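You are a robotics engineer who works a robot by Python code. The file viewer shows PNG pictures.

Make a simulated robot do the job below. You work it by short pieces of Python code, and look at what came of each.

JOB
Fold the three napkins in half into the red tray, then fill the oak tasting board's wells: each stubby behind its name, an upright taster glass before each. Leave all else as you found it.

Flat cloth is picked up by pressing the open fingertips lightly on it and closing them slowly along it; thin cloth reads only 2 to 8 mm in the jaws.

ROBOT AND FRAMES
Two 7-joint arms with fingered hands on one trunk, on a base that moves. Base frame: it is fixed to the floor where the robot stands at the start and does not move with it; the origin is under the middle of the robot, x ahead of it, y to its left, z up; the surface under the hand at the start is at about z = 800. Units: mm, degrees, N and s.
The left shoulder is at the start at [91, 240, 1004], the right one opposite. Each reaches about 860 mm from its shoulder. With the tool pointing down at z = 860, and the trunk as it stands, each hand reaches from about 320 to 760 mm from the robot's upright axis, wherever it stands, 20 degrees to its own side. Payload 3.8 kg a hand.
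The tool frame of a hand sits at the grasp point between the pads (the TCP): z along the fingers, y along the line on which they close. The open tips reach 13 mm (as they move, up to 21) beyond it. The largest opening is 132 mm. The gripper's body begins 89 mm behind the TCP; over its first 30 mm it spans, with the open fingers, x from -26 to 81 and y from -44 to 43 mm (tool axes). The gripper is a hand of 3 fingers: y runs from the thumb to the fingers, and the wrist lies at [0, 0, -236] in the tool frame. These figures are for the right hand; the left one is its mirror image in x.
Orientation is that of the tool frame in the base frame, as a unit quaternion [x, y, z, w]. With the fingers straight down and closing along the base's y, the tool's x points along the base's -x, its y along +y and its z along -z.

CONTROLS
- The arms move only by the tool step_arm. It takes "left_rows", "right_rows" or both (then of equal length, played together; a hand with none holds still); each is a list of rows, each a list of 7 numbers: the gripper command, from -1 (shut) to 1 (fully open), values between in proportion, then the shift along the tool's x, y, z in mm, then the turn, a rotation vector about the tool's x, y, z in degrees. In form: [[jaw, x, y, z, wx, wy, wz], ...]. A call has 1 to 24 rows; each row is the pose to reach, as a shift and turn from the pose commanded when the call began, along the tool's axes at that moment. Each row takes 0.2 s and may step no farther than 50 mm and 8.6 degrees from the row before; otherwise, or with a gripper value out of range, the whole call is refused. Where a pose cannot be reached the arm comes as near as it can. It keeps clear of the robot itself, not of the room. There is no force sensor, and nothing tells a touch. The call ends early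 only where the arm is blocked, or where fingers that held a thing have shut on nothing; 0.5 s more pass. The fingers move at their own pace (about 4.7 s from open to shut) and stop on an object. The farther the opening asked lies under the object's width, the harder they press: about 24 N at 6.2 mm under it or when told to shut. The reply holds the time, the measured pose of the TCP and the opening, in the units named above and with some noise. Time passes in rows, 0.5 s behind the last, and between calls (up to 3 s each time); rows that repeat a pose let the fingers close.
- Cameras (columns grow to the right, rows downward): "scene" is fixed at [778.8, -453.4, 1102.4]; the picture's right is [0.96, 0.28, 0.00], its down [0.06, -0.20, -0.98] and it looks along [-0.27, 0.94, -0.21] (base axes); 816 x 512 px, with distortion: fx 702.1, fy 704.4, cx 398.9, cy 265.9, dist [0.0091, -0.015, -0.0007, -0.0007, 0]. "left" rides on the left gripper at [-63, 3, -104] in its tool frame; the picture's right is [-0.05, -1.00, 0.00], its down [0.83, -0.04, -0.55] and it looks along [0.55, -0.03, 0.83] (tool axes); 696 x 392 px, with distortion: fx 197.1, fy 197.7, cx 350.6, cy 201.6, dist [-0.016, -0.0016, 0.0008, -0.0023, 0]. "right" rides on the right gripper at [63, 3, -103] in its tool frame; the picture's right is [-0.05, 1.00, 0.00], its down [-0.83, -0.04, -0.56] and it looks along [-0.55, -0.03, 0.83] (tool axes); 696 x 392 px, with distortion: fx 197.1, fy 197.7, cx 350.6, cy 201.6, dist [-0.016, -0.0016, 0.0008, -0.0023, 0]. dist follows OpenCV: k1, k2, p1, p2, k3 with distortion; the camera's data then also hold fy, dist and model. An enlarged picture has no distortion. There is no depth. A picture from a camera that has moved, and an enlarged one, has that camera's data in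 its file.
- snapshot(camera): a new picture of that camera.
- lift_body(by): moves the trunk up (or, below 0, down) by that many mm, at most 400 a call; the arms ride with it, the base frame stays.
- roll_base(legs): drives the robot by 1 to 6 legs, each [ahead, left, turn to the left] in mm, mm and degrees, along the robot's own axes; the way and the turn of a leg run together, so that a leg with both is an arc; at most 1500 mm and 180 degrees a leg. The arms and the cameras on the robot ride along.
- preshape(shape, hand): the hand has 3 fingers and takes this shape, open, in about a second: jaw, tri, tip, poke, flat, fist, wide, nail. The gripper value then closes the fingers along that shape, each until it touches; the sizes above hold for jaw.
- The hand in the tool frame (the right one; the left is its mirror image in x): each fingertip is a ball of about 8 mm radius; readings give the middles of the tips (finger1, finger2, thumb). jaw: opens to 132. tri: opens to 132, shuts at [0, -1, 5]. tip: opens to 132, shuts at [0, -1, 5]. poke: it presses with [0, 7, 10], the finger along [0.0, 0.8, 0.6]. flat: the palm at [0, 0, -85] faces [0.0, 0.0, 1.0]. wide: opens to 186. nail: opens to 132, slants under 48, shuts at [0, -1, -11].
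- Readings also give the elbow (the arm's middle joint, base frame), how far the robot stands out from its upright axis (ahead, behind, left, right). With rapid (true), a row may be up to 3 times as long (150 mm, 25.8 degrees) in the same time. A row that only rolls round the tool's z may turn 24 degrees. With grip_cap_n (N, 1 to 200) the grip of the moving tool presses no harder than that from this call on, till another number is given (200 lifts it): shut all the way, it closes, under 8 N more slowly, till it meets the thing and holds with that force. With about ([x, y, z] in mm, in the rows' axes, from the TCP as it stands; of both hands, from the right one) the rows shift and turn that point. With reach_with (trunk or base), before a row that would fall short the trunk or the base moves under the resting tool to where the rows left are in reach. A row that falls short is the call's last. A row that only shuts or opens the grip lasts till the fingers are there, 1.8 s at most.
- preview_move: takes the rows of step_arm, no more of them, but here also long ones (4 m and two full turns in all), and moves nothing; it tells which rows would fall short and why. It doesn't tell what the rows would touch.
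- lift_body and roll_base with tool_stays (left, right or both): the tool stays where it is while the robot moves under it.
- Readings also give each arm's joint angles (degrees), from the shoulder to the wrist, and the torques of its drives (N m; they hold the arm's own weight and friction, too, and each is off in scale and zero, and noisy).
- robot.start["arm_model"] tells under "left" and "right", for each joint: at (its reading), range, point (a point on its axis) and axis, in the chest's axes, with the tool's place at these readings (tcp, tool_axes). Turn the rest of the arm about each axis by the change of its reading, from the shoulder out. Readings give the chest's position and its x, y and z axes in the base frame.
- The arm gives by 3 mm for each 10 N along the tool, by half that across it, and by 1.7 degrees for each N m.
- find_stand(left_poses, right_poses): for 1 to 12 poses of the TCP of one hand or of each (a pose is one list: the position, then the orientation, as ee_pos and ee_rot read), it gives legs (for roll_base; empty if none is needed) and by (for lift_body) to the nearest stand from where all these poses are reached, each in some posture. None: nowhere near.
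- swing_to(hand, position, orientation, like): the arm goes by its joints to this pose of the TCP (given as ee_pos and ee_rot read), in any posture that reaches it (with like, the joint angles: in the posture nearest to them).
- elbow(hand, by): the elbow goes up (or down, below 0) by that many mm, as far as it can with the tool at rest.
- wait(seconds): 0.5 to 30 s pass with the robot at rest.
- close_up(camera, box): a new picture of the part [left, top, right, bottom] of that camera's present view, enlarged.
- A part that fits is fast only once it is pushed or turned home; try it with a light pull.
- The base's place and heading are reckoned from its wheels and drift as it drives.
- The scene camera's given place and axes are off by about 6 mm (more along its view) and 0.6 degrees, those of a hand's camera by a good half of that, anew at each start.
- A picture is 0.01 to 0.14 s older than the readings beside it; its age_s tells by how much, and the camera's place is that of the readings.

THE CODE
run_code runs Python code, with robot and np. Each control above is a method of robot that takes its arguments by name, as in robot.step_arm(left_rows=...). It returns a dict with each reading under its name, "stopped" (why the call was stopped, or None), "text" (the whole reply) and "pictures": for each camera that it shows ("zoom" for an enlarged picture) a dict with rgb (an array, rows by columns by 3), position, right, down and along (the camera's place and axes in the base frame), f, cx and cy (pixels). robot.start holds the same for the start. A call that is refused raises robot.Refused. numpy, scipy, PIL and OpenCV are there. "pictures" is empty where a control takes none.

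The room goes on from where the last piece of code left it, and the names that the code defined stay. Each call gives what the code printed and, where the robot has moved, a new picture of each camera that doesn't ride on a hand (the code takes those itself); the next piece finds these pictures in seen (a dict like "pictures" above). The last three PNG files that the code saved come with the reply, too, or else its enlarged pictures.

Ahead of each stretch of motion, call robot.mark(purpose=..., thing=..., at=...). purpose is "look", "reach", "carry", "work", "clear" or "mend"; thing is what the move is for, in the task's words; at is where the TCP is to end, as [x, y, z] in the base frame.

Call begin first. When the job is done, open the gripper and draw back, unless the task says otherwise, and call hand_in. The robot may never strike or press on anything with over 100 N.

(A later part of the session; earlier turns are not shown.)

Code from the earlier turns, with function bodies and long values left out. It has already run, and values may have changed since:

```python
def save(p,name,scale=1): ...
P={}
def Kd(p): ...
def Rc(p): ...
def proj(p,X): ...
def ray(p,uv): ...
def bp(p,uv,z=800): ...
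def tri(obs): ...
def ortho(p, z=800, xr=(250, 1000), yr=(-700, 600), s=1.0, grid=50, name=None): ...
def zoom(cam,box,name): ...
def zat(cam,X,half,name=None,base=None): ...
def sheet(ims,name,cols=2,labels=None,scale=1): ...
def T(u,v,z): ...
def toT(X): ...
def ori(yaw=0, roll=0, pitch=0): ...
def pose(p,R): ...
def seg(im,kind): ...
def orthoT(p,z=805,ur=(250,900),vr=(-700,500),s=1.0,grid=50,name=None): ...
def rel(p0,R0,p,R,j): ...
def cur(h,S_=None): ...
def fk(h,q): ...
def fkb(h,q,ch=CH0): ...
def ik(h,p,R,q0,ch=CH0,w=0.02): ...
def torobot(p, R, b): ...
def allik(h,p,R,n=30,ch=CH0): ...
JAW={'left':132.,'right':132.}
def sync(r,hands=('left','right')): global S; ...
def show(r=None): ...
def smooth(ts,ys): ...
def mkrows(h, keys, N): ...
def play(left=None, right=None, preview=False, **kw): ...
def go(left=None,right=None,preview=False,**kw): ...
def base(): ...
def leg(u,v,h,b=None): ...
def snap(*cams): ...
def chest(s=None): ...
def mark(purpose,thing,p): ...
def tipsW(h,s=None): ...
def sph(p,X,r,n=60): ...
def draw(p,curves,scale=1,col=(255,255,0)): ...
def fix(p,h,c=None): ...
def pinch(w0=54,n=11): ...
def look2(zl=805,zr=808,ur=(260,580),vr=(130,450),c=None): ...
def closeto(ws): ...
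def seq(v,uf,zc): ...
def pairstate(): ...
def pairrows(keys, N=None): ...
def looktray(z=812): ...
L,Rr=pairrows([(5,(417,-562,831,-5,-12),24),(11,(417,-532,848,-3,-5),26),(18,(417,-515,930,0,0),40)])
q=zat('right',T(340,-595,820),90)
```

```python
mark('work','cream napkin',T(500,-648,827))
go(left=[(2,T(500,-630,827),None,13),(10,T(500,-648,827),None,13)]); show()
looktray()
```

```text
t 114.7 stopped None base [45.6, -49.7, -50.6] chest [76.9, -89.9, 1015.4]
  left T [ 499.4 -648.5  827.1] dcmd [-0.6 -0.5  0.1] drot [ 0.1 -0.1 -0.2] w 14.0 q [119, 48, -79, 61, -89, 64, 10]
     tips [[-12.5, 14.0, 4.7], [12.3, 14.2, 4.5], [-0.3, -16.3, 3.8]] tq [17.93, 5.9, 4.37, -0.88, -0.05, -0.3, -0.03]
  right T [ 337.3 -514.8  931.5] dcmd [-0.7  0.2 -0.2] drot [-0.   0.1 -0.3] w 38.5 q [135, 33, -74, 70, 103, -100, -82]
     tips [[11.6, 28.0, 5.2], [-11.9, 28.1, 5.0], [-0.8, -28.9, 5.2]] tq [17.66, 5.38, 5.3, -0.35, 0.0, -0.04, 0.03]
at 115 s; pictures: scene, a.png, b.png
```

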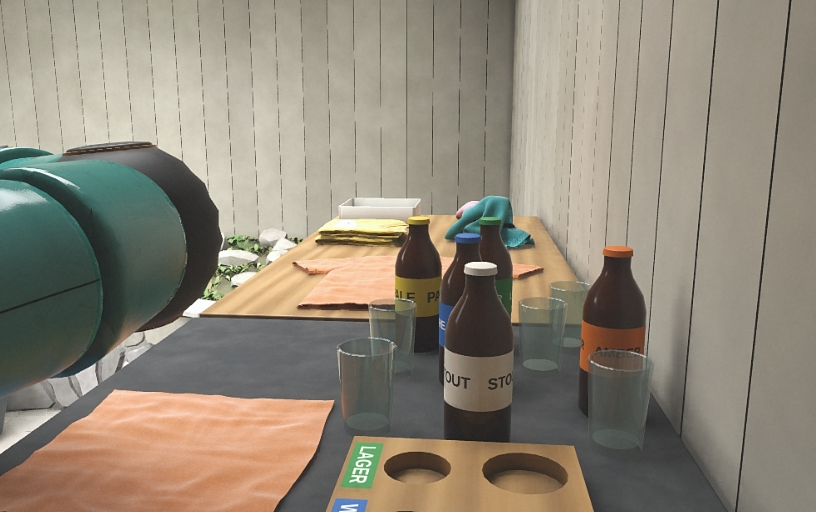

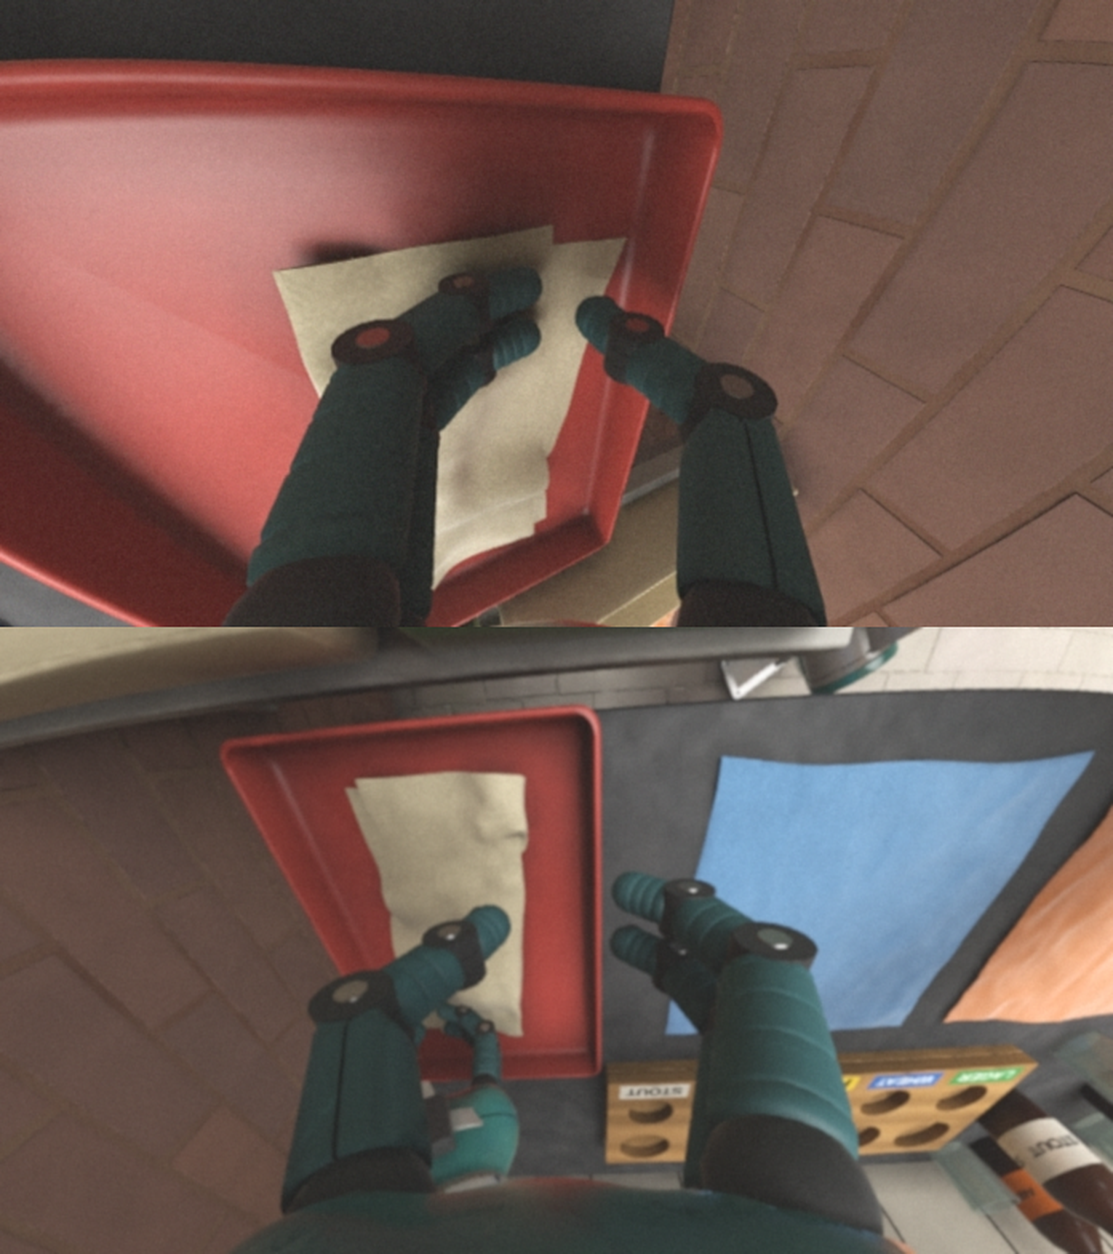

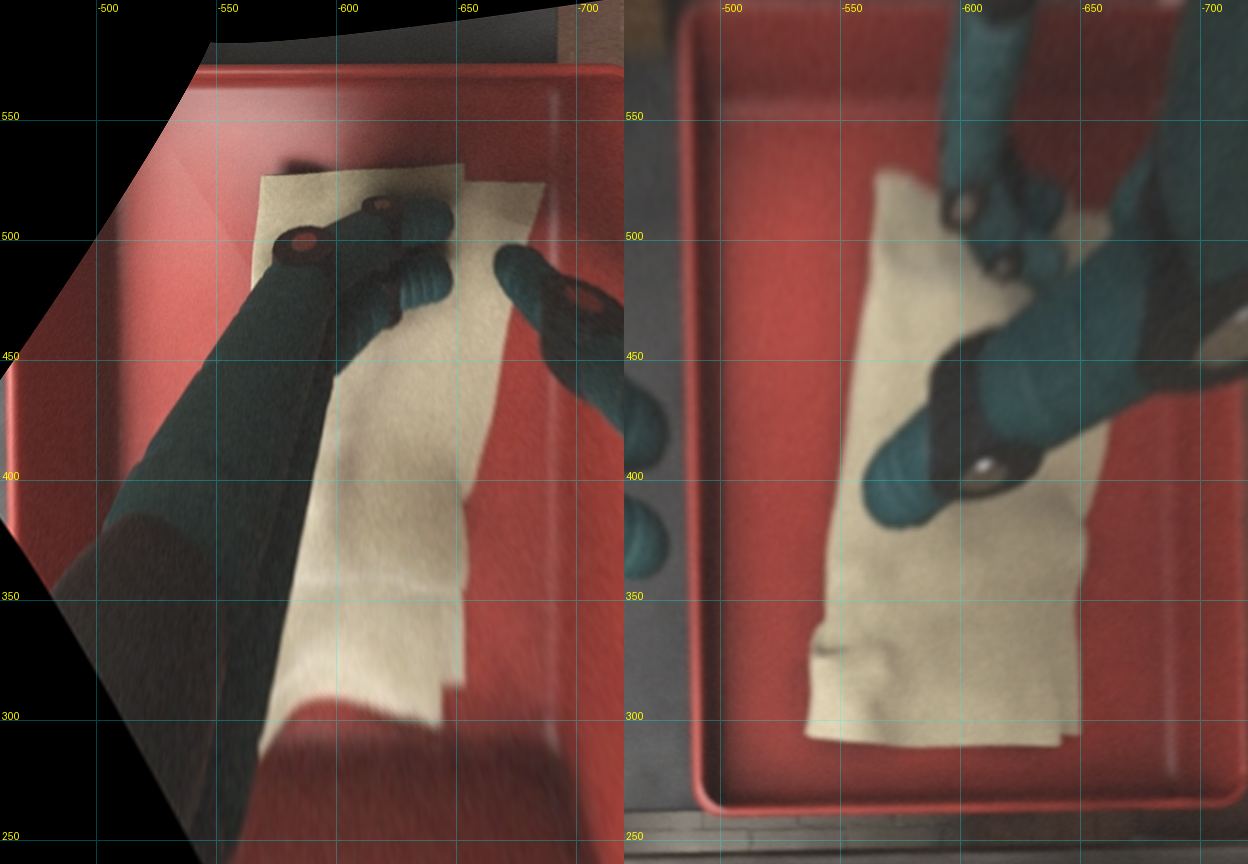

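```python
mark('work','cream napkin',T(500,-633,824))
go(left=[(2,T(500,-644,831),None,13),(5,T(500,-633,829),None,13),(8,T(500,-633,823.5),None,13)]); show()
```

```text
t 116.8 stopped None base [45.6, -49.7, -50.6] chest [76.7, -89.7, 1015.4]
  left T [ 499.4 -633.   824.5] dcmd [-0.6  0.   1. ] drot [-0.  -0.3 -0.3] w 14.0 q [119, 51, -80, 67, -90, 64, 13]
     tips [[-11.5, 13.2, 5.1], [12.3, 14.2, 4.5], [-0.3, -16.3, 3.8]] tq [15.91, 4.82, 3.46, -0.31, 0.06, -0.16, 0.0]
  right T [ 337.2 -514.5  931.6] dcmd [-0.8  0.5 -0.1] drot [-0.   0.1 -0.3] w 38.5 q [135, 33, -74, 70, 103, -100, -82]
     tips [[11.6, 28.0, 5.2], [-11.9, 28.1, 5.0], [-0.8, -28.9, 5.2]] tq [17.46, 4.98, 5.21, -0.44, 0.03, -0.04, 0.04]
at 117 s; pictures: scene
```

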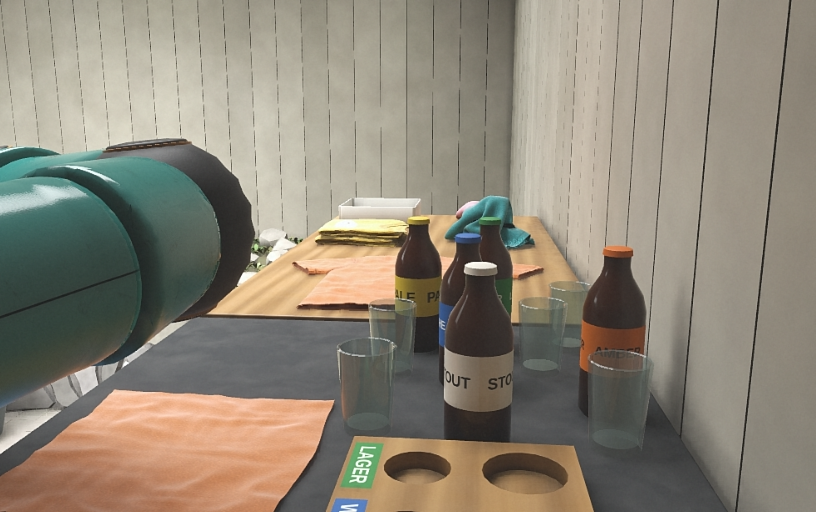

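```python
mark('work','cream napkin',T(500,-648,823.7))
go(left=[(7,T(500,-648,823.7),None,13)]); show()
looktray()
```

```text
t 118.5 stopped None base [45.6, -49.7, -50.6] chest [76.6, -89.7, 1015.4]
  left T [ 499.1 -648.3  826.1] dcmd [-0.9 -0.3  2.4] drot [-0.  -0.3 -0.3] w 13.8 q [119, 48, -79, 61, -89, 64, 10]
     tips [[-12.3, 14.5, 6.1], [12.2, 14.9, 5.2], [-0.3, -16.3, 3.8]] tq [16.09, 4.52, 3.59, -1.09, -0.11, -0.18, 0.0]
  right T [ 337.1 -514.5  931.6] dcmd [-0.9  0.5 -0.1] drot [-0.   0.1 -0.3] w 38.5 q [135, 33, -74, 70, 103, -100, -82]
     tips [[11.6, 28.0, 5.2], [-11.9, 28.1, 5.0], [-0.8, -28.9, 5.2]] tq [17.62, 5.36, 5.23, -0.39, 0.02, -0.03, 0.02]
at 119 s; pictures: scene, a.png, b.png
```

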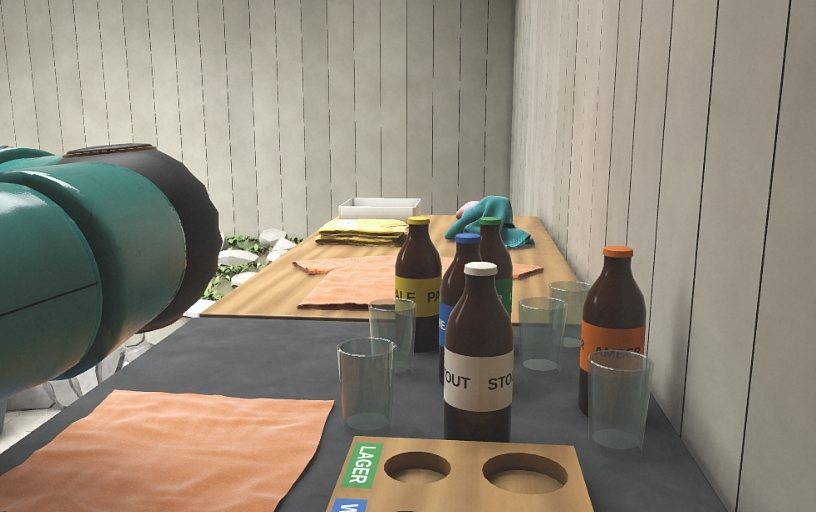

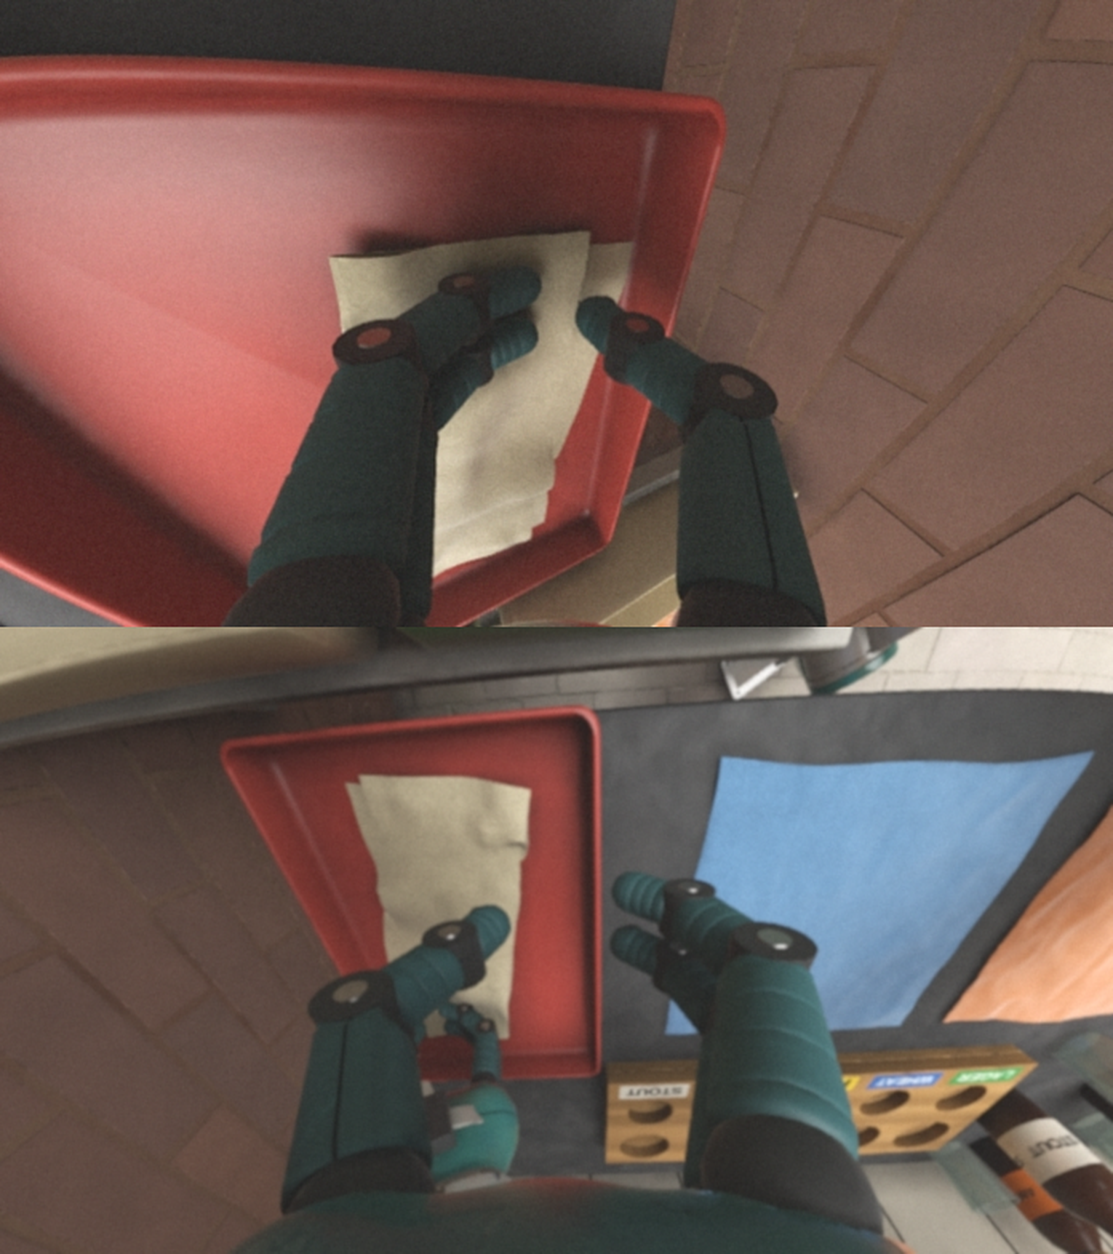

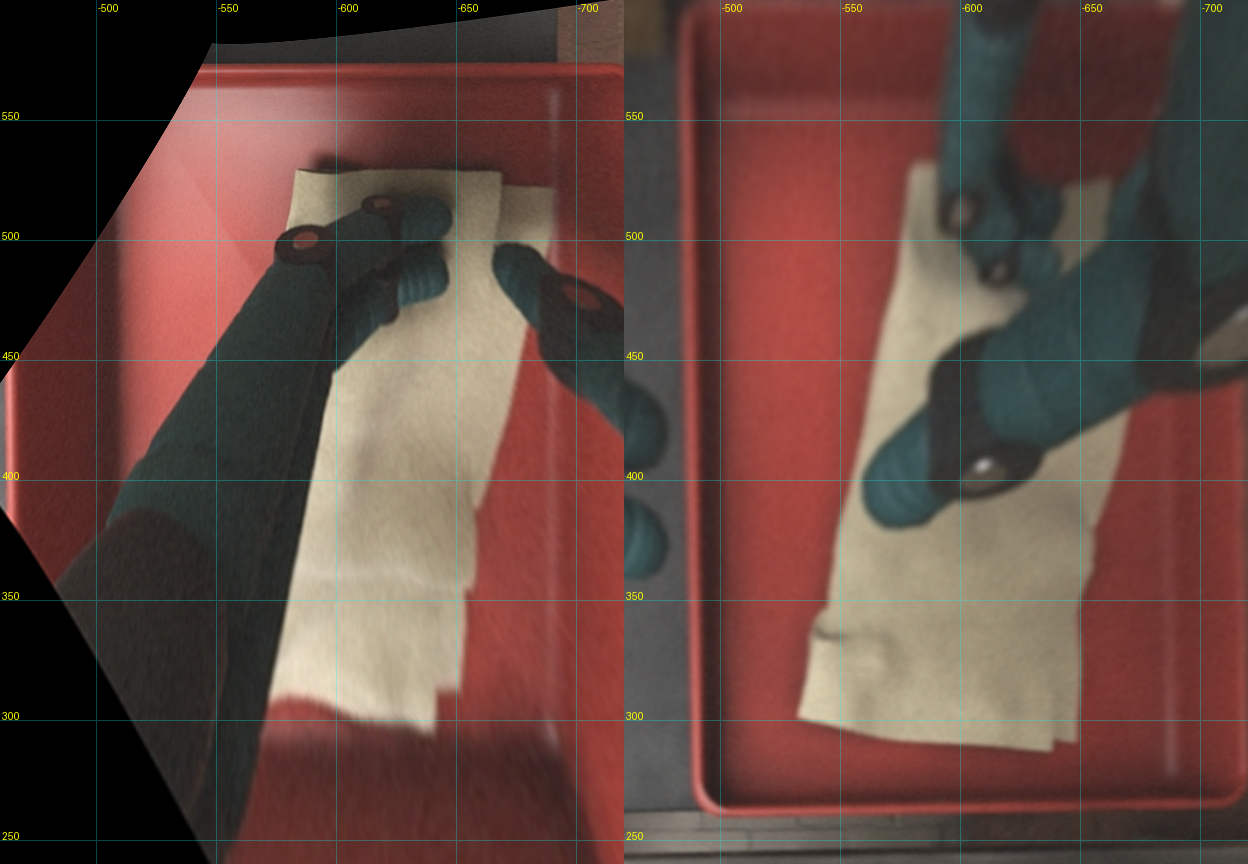

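```python
mark('work','cream napkin',T(500,-615,824))
go(left=[(11,T(500,-614,823.9),None,14),(12,None,None,14),(16,T(500,-608,860),None,16)]); show()
looktray()
save(zat('left',T(490,-625,815),90),'c.png',2)
```

```text
t 122.1 stopped None base [45.6, -49.7, -50.6] chest [76.8, -89.9, 1015.4]
  left T [ 499.6 -608.   860.4] dcmd [-0.4 -0.   0.4] drot [ 0.1 -0.1 -0.2] w 15.8 q [121, 57, -78, 74, -89, 67, 16]
     tips [[-12.2, 15.3, 5.5], [12.8, 16.0, 6.2], [-0.1, -17.5, 3.9]] tq [16.06, 4.84, 4.82, -1.78, -0.14, -0.38, -0.02]
  right T [ 337.3 -514.8  931.6] dcmd [-0.7  0.2 -0.1] drot [-0.   0.1 -0.3] w 38.5 q [135, 33, -74, 70, 103, -100, -82]
     tips [[11.6, 28.0, 5.2], [-11.9, 28.1, 5.0], [-0.8, -28.9, 5.2]] tq [17.72, 5.24, 5.34, -0.27, 0.01, -0.03, 0.04]
at 122 s; pictures: scene, a.png, b.png, c.png
```

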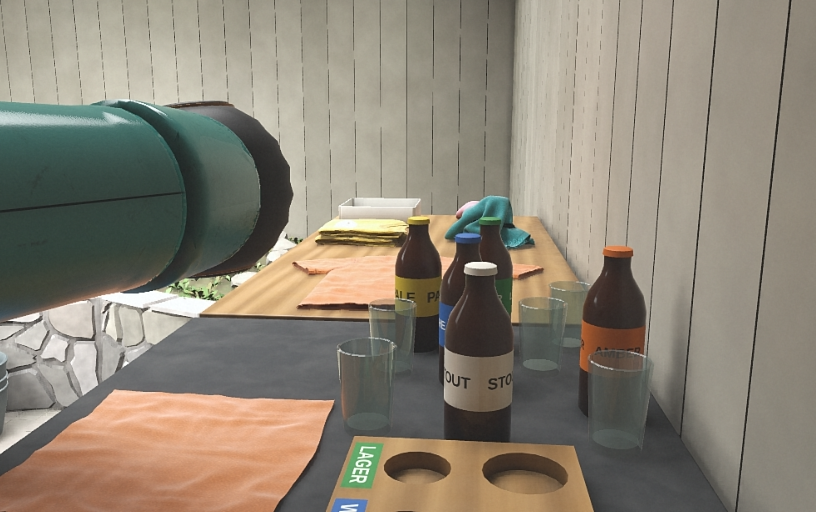

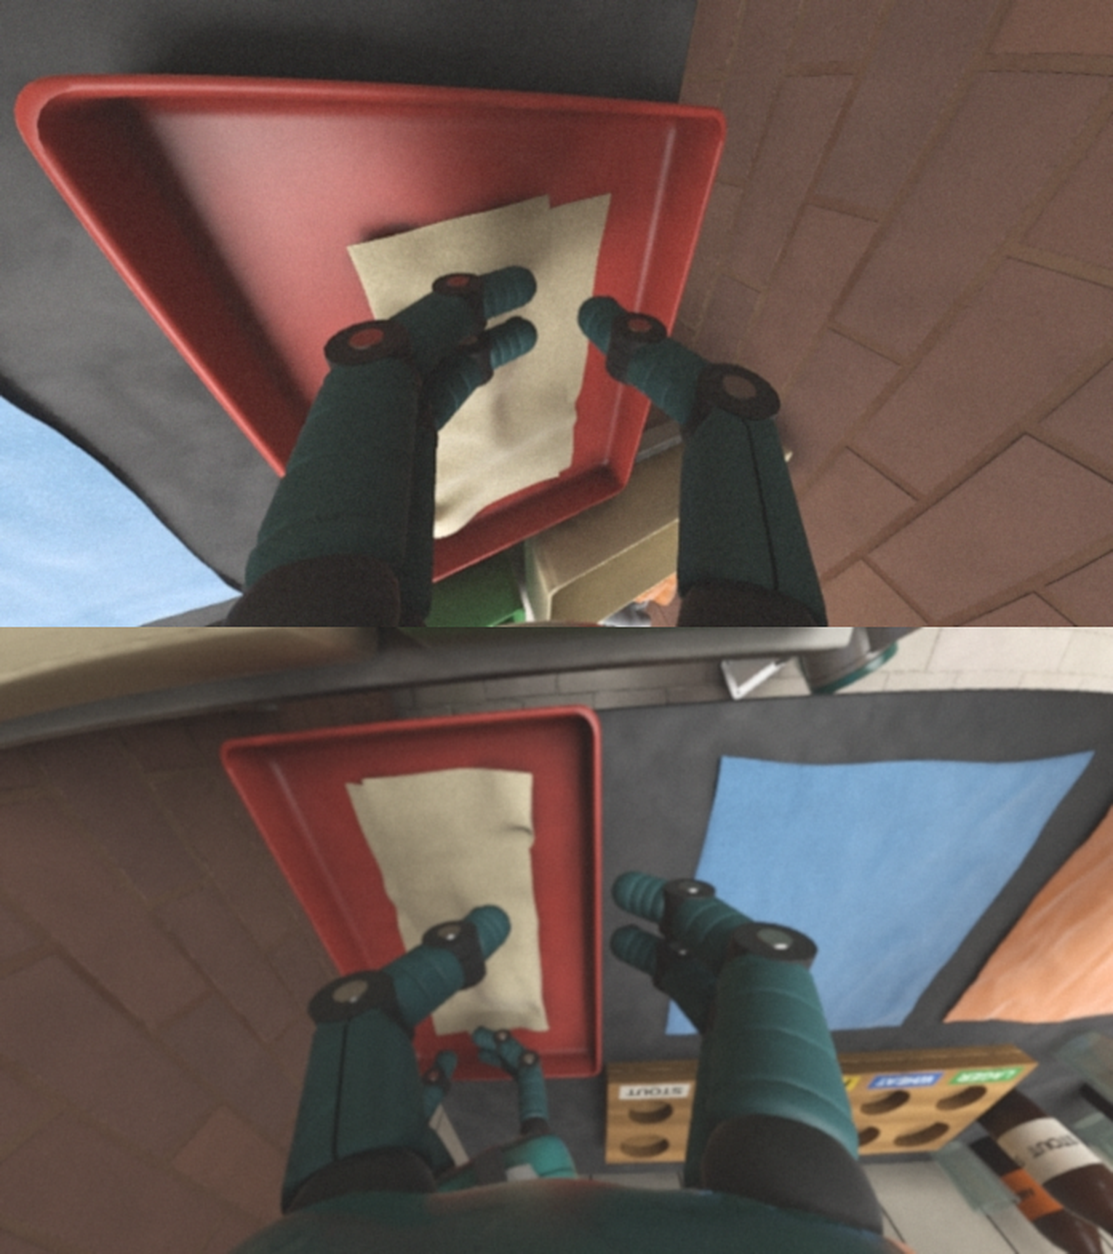

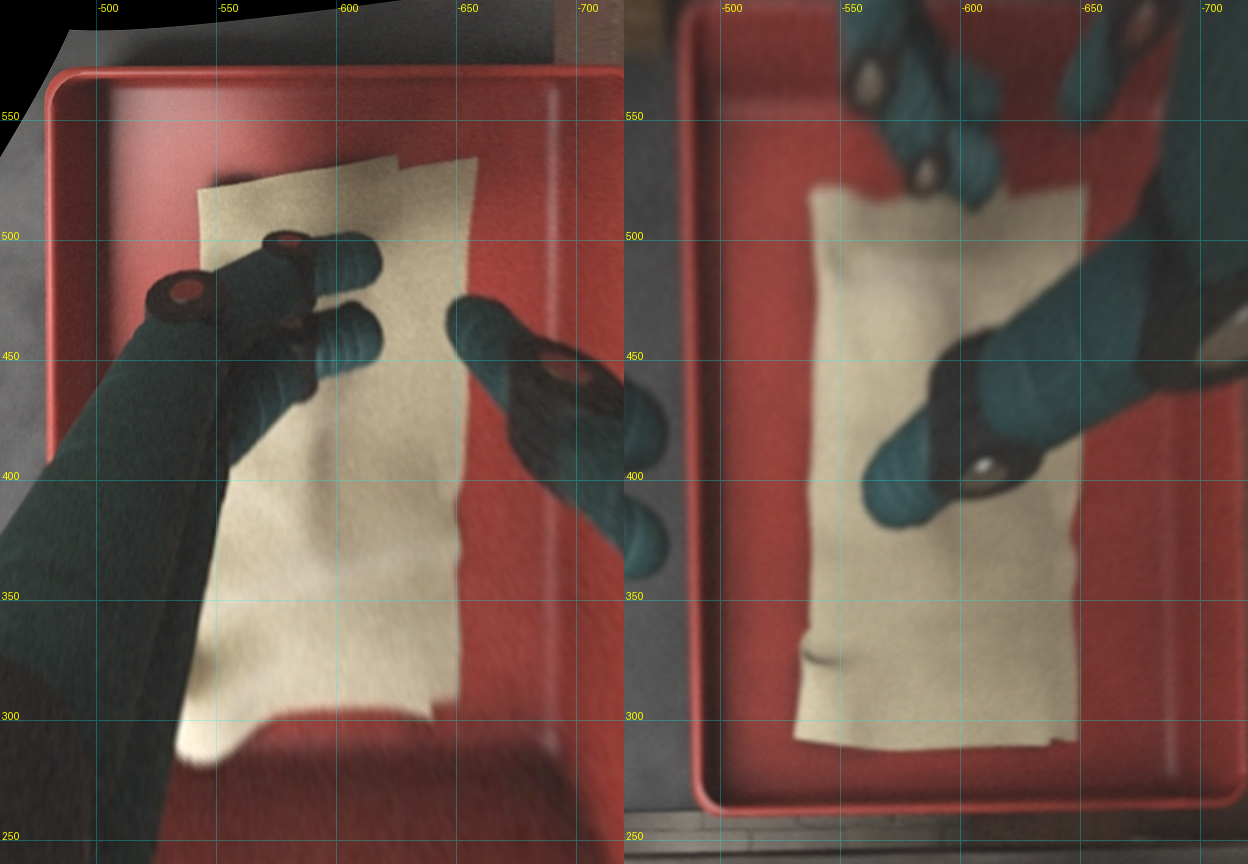

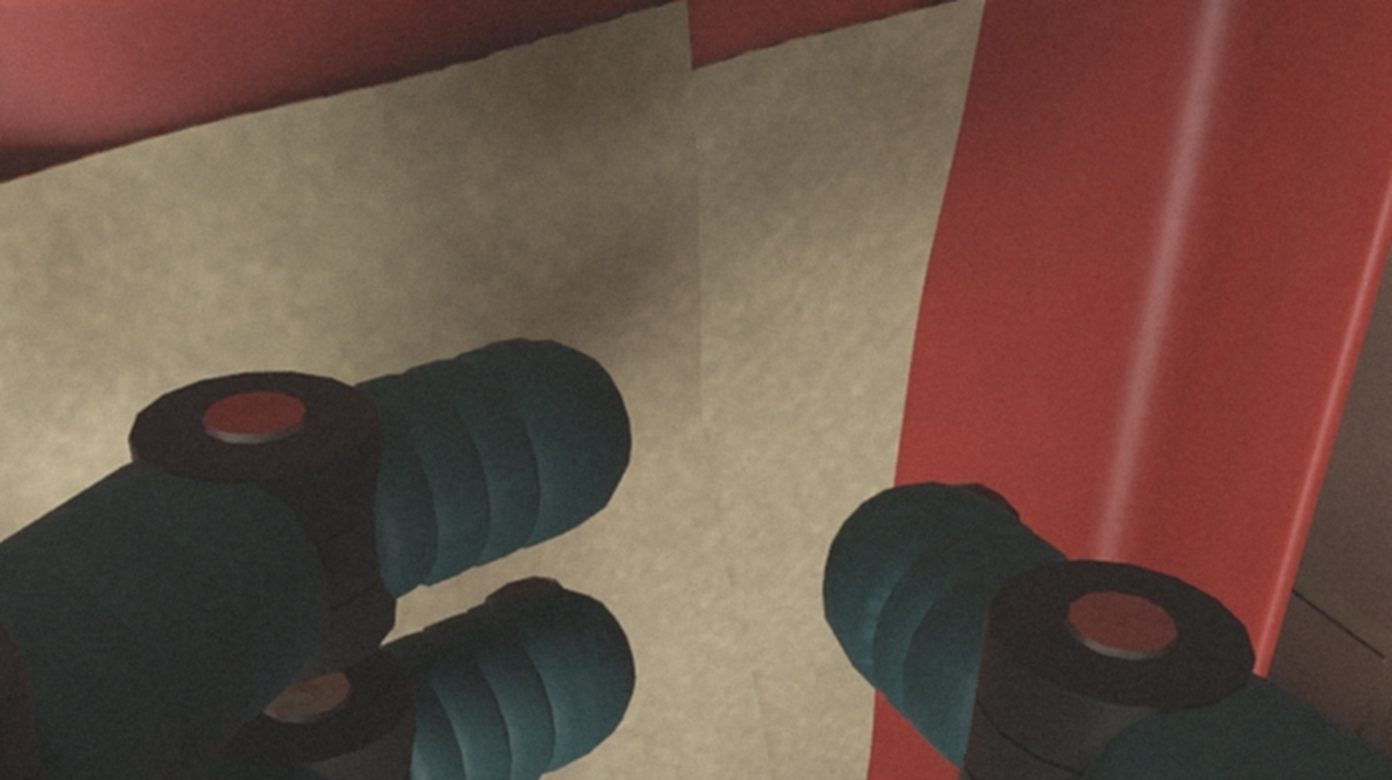

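```python
mark('reach','blue napkin',T(498,-293,815))
Lk=[(5,T(499,-570,905),ori(0,-15),36),(13,T(498,-350,895),ori(0,0),76),(19,T(498,-293,845),ori(0,0.6),92)]
Rk=[(5,T(338,-490,925),None,56),(13,T(341,-335,895),None,88),(19,T(342,-290,848),ori(0,0.6),92)]
go(left=Lk,right=Rk,preview=True)
go(left=Lk,right=Rk); show()
def lookn(c,zl=805,zr=808,half=160):
    snap('left','right')
    sheet([orthoT(fix(P[h],h),z,(c[0]-half,c[0]+half),(c[1]-half,c[1]+half),s=2.4,grid=50) for h,z in (('left',zl),('right',zr))],'b.png',2)
lookn((420,-290))
```

```text
every row is in reach
left fingertips at the last pose, as now bent (base frame): [[549.0, -188.0, 840.0], [525.0, -192.0, 839.0], [543.0, -223.0, 841.0]]
right fingertips at the last pose, as now bent (base frame): [[369.0, -203.0, 842.0], [393.0, -199.0, 843.0], [390.0, -257.0, 844.0]]
t 126.3 stopped None base [45.6, -49.7, -50.6] chest [77.0, -90.1, 1013.6]
  left T [ 497.7 -293.6  845.4] dcmd [-0.3 -0.6  0.4] drot [-0.   0.1  0. ] w 90.5 q [120, 94, -79, 123, -76, 86, 26]
     tips [[-12.1, 53.9, 4.8], [12.0, 54.6, 4.5], [-0.4, -54.5, 4.7]] tq [8.67, 2.77, 4.28, -2.27, -0.14, -0.09, 0.08]
  right T [ 341.5 -289.9  847.7] dcmd [-0.5  0.1 -0.3] drot [ 0.1  0.2 -0.1] w 91.8 q [134, 19, -76, 94, 101, -89, -45]
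     tips [[12.3, 54.9, 6.0], [-12.3, 53.2, 4.7], [-0.4, -54.6, 4.6]] tq [14.81, 5.93, 5.93, -0.48, 0.07, 0.0, 0.0]
at 126 s; pictures: scene, b.png
```

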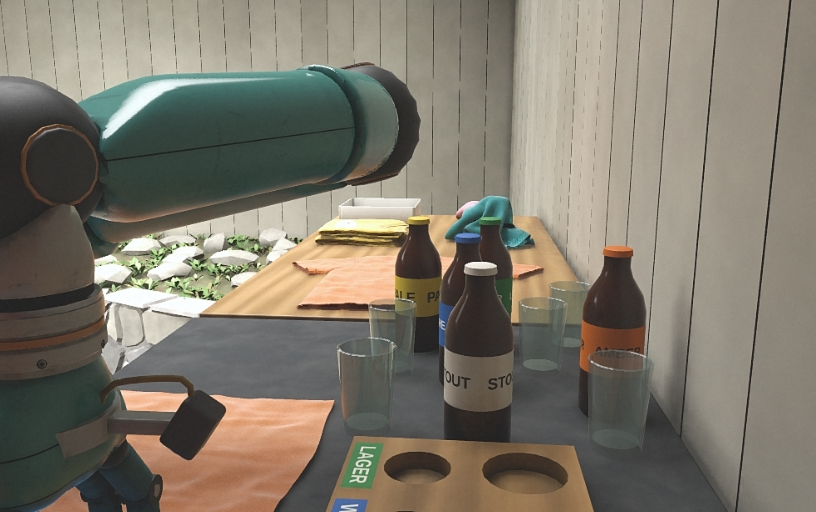

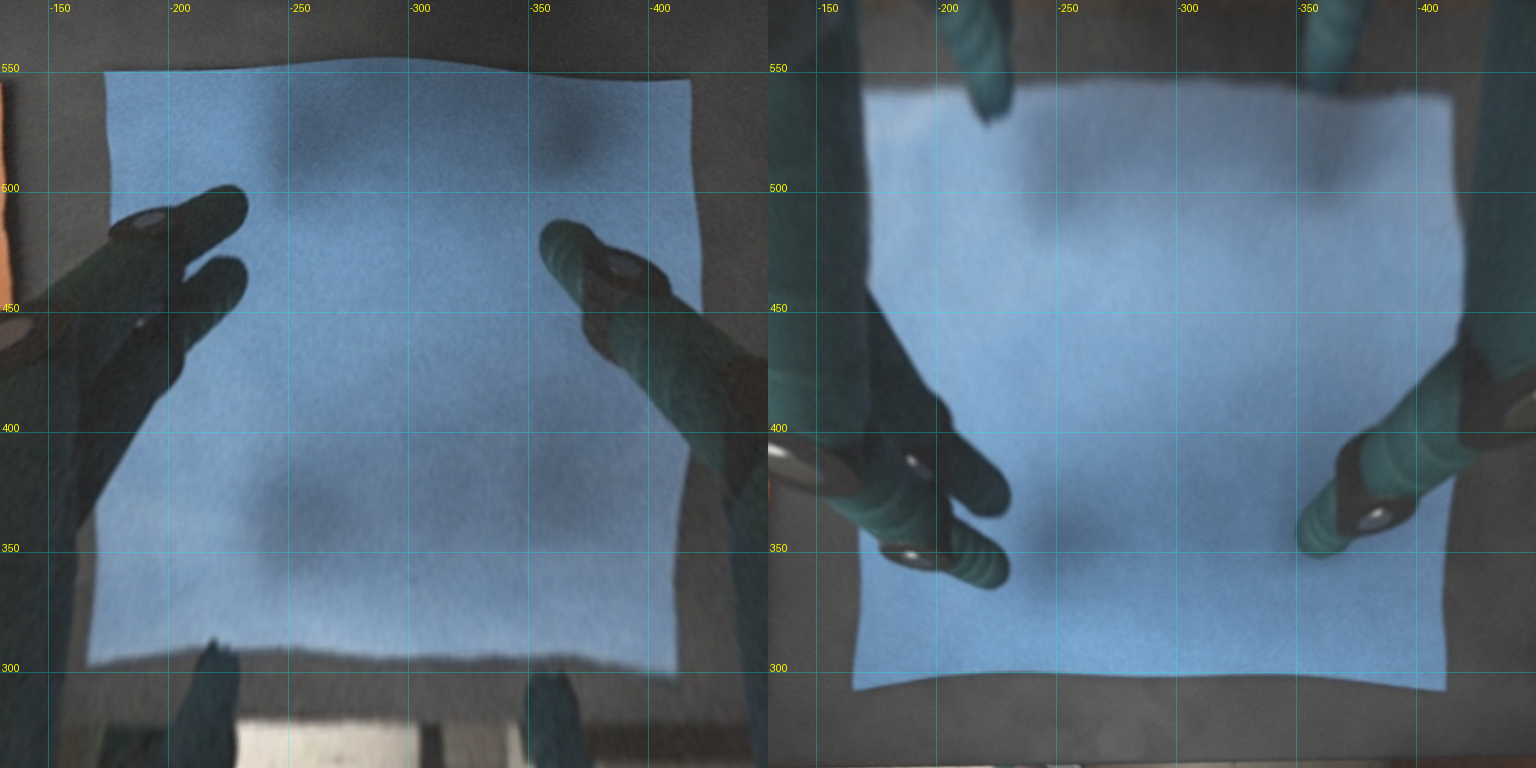

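```python
go(left=[(5,T(500,-295,818),ori(-1,0.6),92),(8,T(500,-295,812.7),None,92)],right=[(5,T(342,-289,822),ori(-1,0.6),92),(8,T(342,-289,816.7),None,92)]); show()
```

```text
t 128.1 stopped None base [45.6, -49.7, -50.6] chest [76.7, -90.0, 1014.6]
  left T [ 499.5 -295.5  814. ] dcmd [-0.5 -0.5  1.3] drot [-0.1 -0.1  0. ] w 90.8 q [118, 93, -84, 124, -80, 82, 25]
     tips [[-12.1, 53.9, 4.8], [12.0, 54.6, 4.5], [-0.4, -54.5, 4.7]] tq [8.15, 3.76, 4.04, -1.04, 0.05, 0.01, 0.05]
  right T [ 341.6 -288.8  817.9] dcmd [-0.4  0.2  1.2] drot [-0.   0.1 -0.2] w 91.8 q [132, 18, -79, 95, 99, -86, -44]
     tips [[12.3, 54.9, 6.0], [-12.3, 53.2, 4.7], [0.1, -54.6, 4.7]] tq [14.09, 4.46, 5.02, 0.04, 0.01, 0.07, 0.08]
at 128 s; pictures: scene
```

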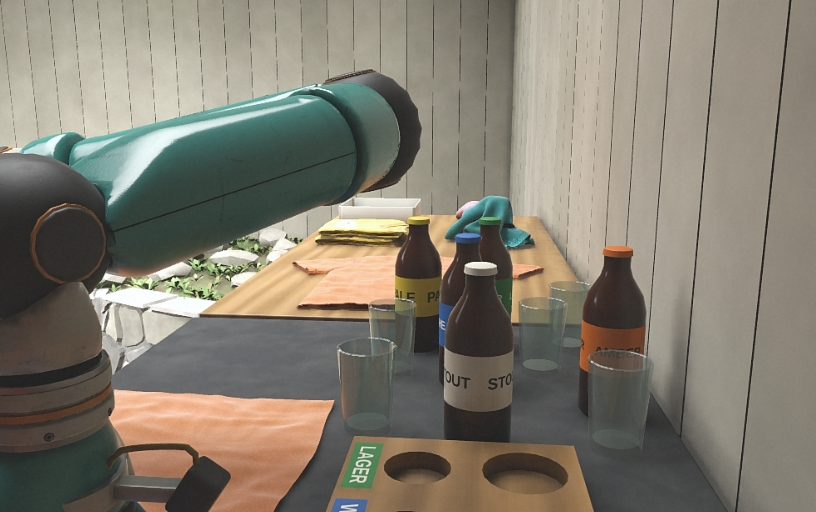

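```python
mark('work','blue napkin',T(500,-295,812.3))
ws=np.linspace(92,56,10)[1:]
play(left=[(T(500,-295,812.3),ori(-1,0.6),w) for w in ws],right=[(T(342,-289,816.6),ori(-1,0.6),w) for w in ws]); show()
lookn((420,-290))
def tipz(c1,c2,half=75):
    q=zat('right',c1,58); q2=zat('left',c2,58); q3=zat('left',c1+T(25,0,0),half+40); q4=zat('right',c2-T(25,0,0),half+40); sheet([q['rgb'],q2['rgb'],q3['rgb'],q4['rgb']],'c.png',2)
tipz(T(500,-295,812),T(342,-289,815))
```

```text
!! t: 129.3
left_ee_pos: [541.6, -208.4, 814.1]
left_ee_rot: [-0.075, 0.997, 0.006, -0.001]
left_width: 79.0
left_shape: jaw
left_fingertips: [[-12.2, 47.9, 4.4], [12.0, 48.2, 4.6], [0.0, -49.9, 4.4]]
left_joint angles: [118.0, 93.2, -83.8, 123.3, -79.8, 81.9, 24.9]
left_joint torques: [8.63, 3.56, 3.62, -1.62, 0.13, 0.23, 0.04]
left_elbow: [597.8, 79.9, 1089.9]
right_ee_pos: [385.0, -227.2, 817.9]
right_ee_rot: [-0.073, 0.997, 0.005, -0.001]
right_width: 72.0
right_shape: jaw
right_fingertips: [[11.5, 46.0, 5.4], [-11.1, 44.9, 5.6], [-0.8, -43.0, 3.6]]
right_joint angles: [131.6, 17.9, -78.6, 95.2, 98.9, -85.6, -43.6]
right_joint torques: [14.43, 4.77, 4.79, -0.07, -0.18, -0.21, 0.09]
right_elbow: [191.1, -456.1, 1070.2]
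left joints allow a turn about the tool's z of: [190.0, -140.0]
right joints allow a turn about the tool's z of: [240.0, -130.0]
trunk travel left (down, up): [-314.0, 168.0]
robot x, y, heading: [45.6, -49.8, -50.6]
stands out: [510.0, 290.0, 580.0, 310.0]
chest position: [76.7, -90.2, 1014.6]
chest axes: [[0.5409, -0.6573, -0.5248], [0.7723, 0.6353, 0.0002], [0.3333, -0.4054, 0.8512]]
stopped in row 3 (left hand): the held thing left the tool; the commanded pose is now the measured one
t 129.3 stopped stopped in row 3 (left hand): the held thing left the tool; the commanded pose is now the measured one base [45.6, -49.8, -50.6] chest [76.7, -90.2, 1014.6]
  left T [ 499.3 -295.8  814.1] dcmd [0. 0. 0.] drot [0. 0. 0.] w 79.0 q [118, 93, -84, 123, -80, 82, 25]
     tips [[-12.2, 47.9, 4.4], [12.0, 48.2, 4.6], [0.0, -49.9, 4.4]] tq [8.63, 3.56, 3.62, -1.62, 0.13, 0.23, 0.04]
  right T [ 341.7 -288.2  817.9] dcmd [0. 0. 0.] drot [0. 0. 0.] w 72.0 q [132, 18, -79, 95, 99, -86, -44]
     tips [[11.5, 46.0, 5.4], [-11.1, 44.9, 5.6], [-0.8, -43.0, 3.6]] tq [14.43, 4.77, 4.79, -0.07, -0.18, -0.21, 0.09]
at 130 s; pictures: scene, b.png, c.png
```

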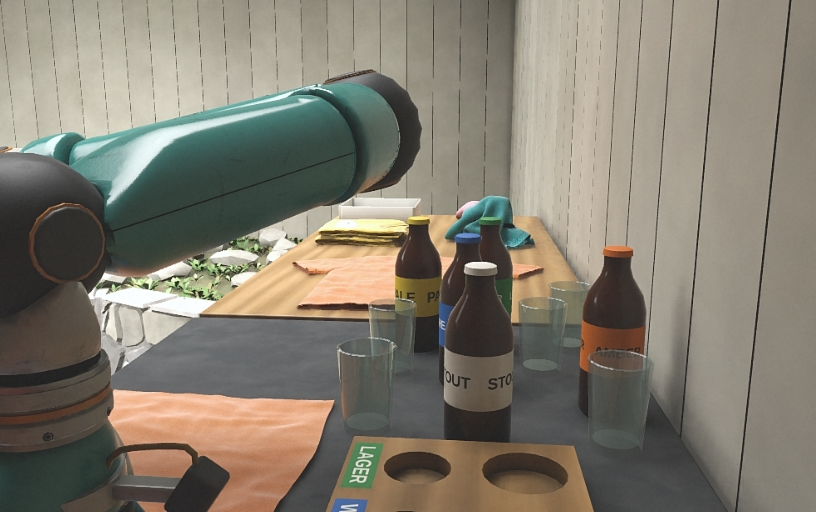

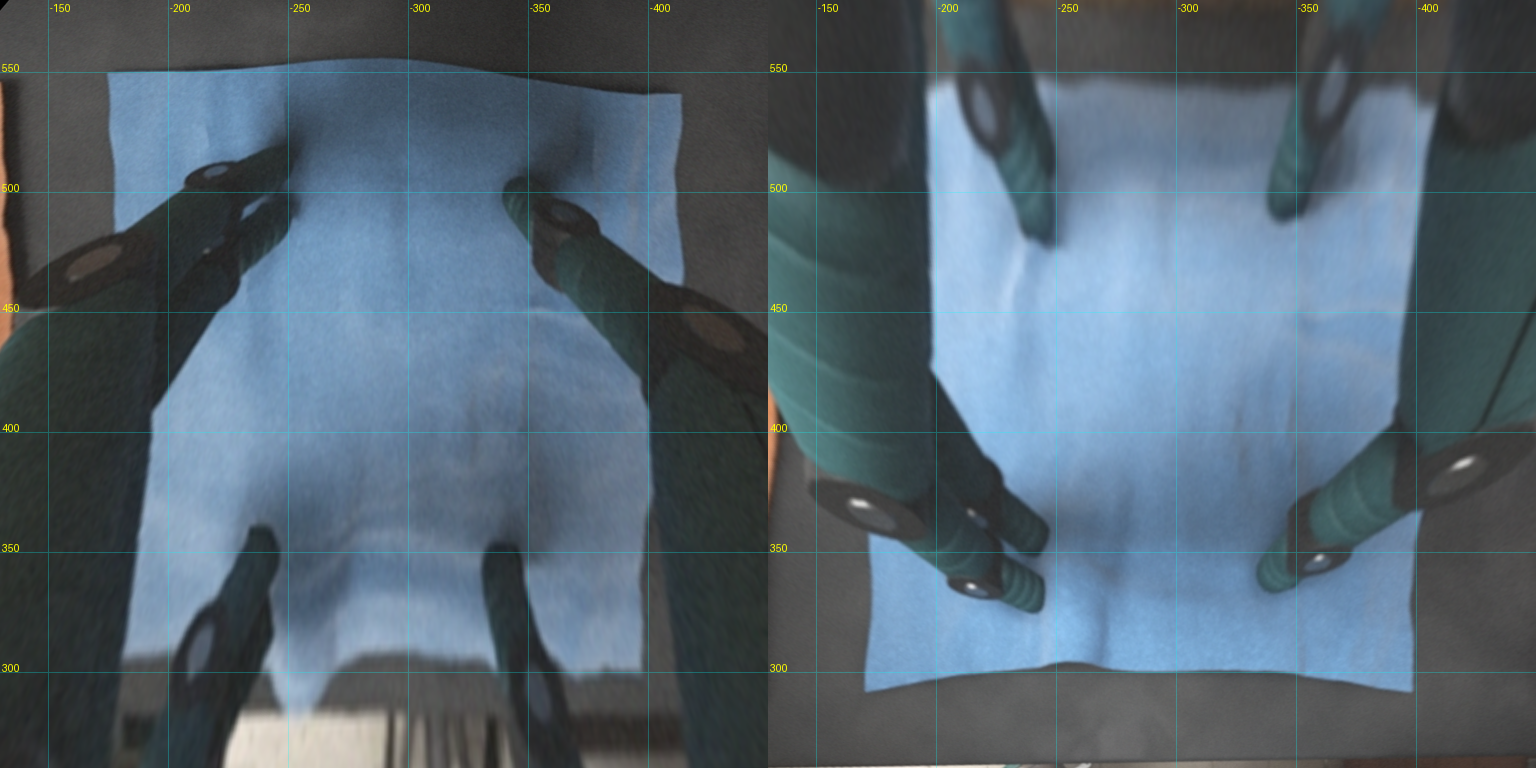

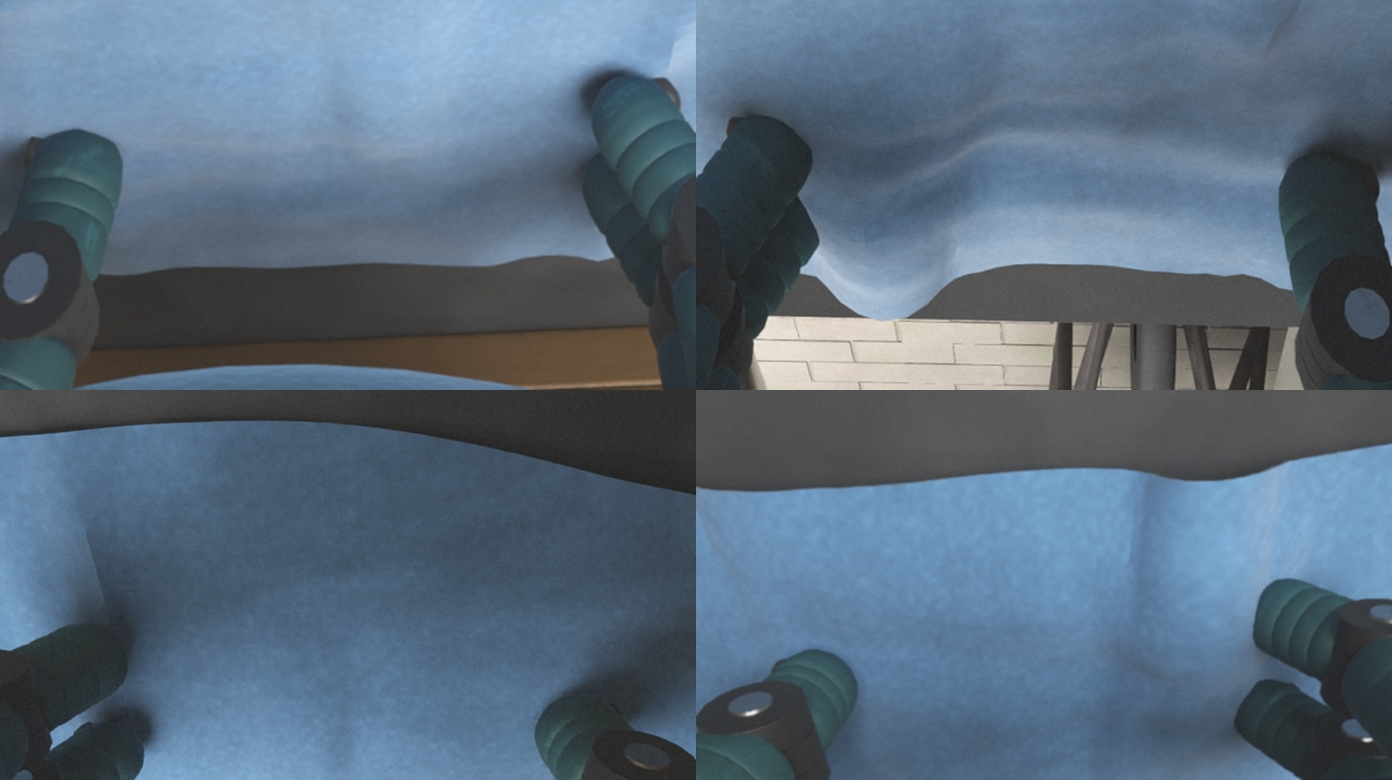

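```python
JAW['left']=JAW['right']=80
play(left=[(T(500,-295,812.4),ori(-1,0.0),46)],right=[(T(342,-289,816.6),ori(-1,0.3),46)]); show()
```

```text
t 130.4 stopped None base [45.6, -49.7, -50.6] chest [76.4, -90.0, 1014.7]
  left T [ 499.4 -294.5  813.9] dcmd [-0.6  0.5  1.5] drot [0.3 0.  0.1] w 81.0 q [118, 94, -84, 124, -80, 82, 25]
     tips [[-11.9, 48.5, 4.8], [11.9, 48.4, 5.4], [-0.5, -48.3, 3.9]] tq [8.38, 3.04, 3.62, -2.02, -0.51, -0.03, -0.04]
  right T [ 341.7 -288.7  818.3] dcmd [-0.3  0.3  1.7] drot [ 0.2 -0.   0.1] w 58.0 q [132, 18, -79, 95, 99, -86, -44]
     tips [[11.7, 34.0, 4.8], [-12.0, 34.1, 5.8], [0.5, -41.5, 4.6]] tq [13.93, 4.3, 4.38, -0.39, -0.29, -0.01, 0.0]
at 131 s; pictures: scene
```

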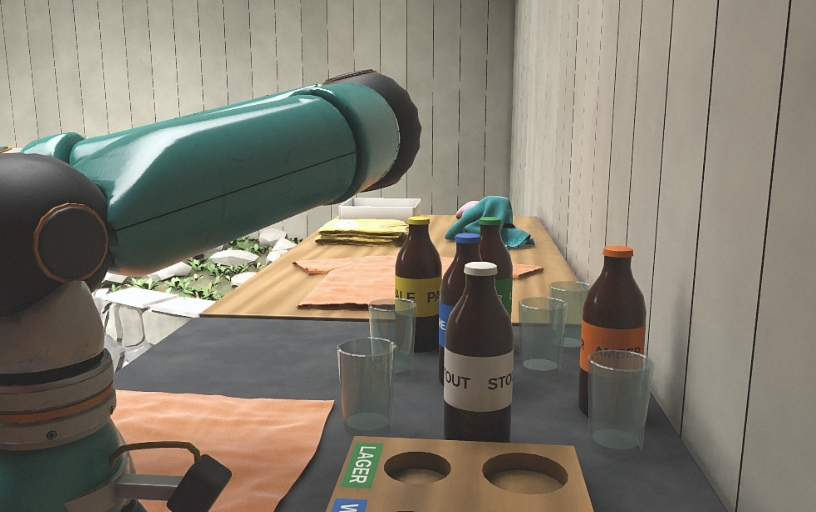

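```python
lookn((420,-290)); tipz(T(500,-295,812),T(342,-289,815))
```

```text
at 132 s; pictures: b.png, c.png
```

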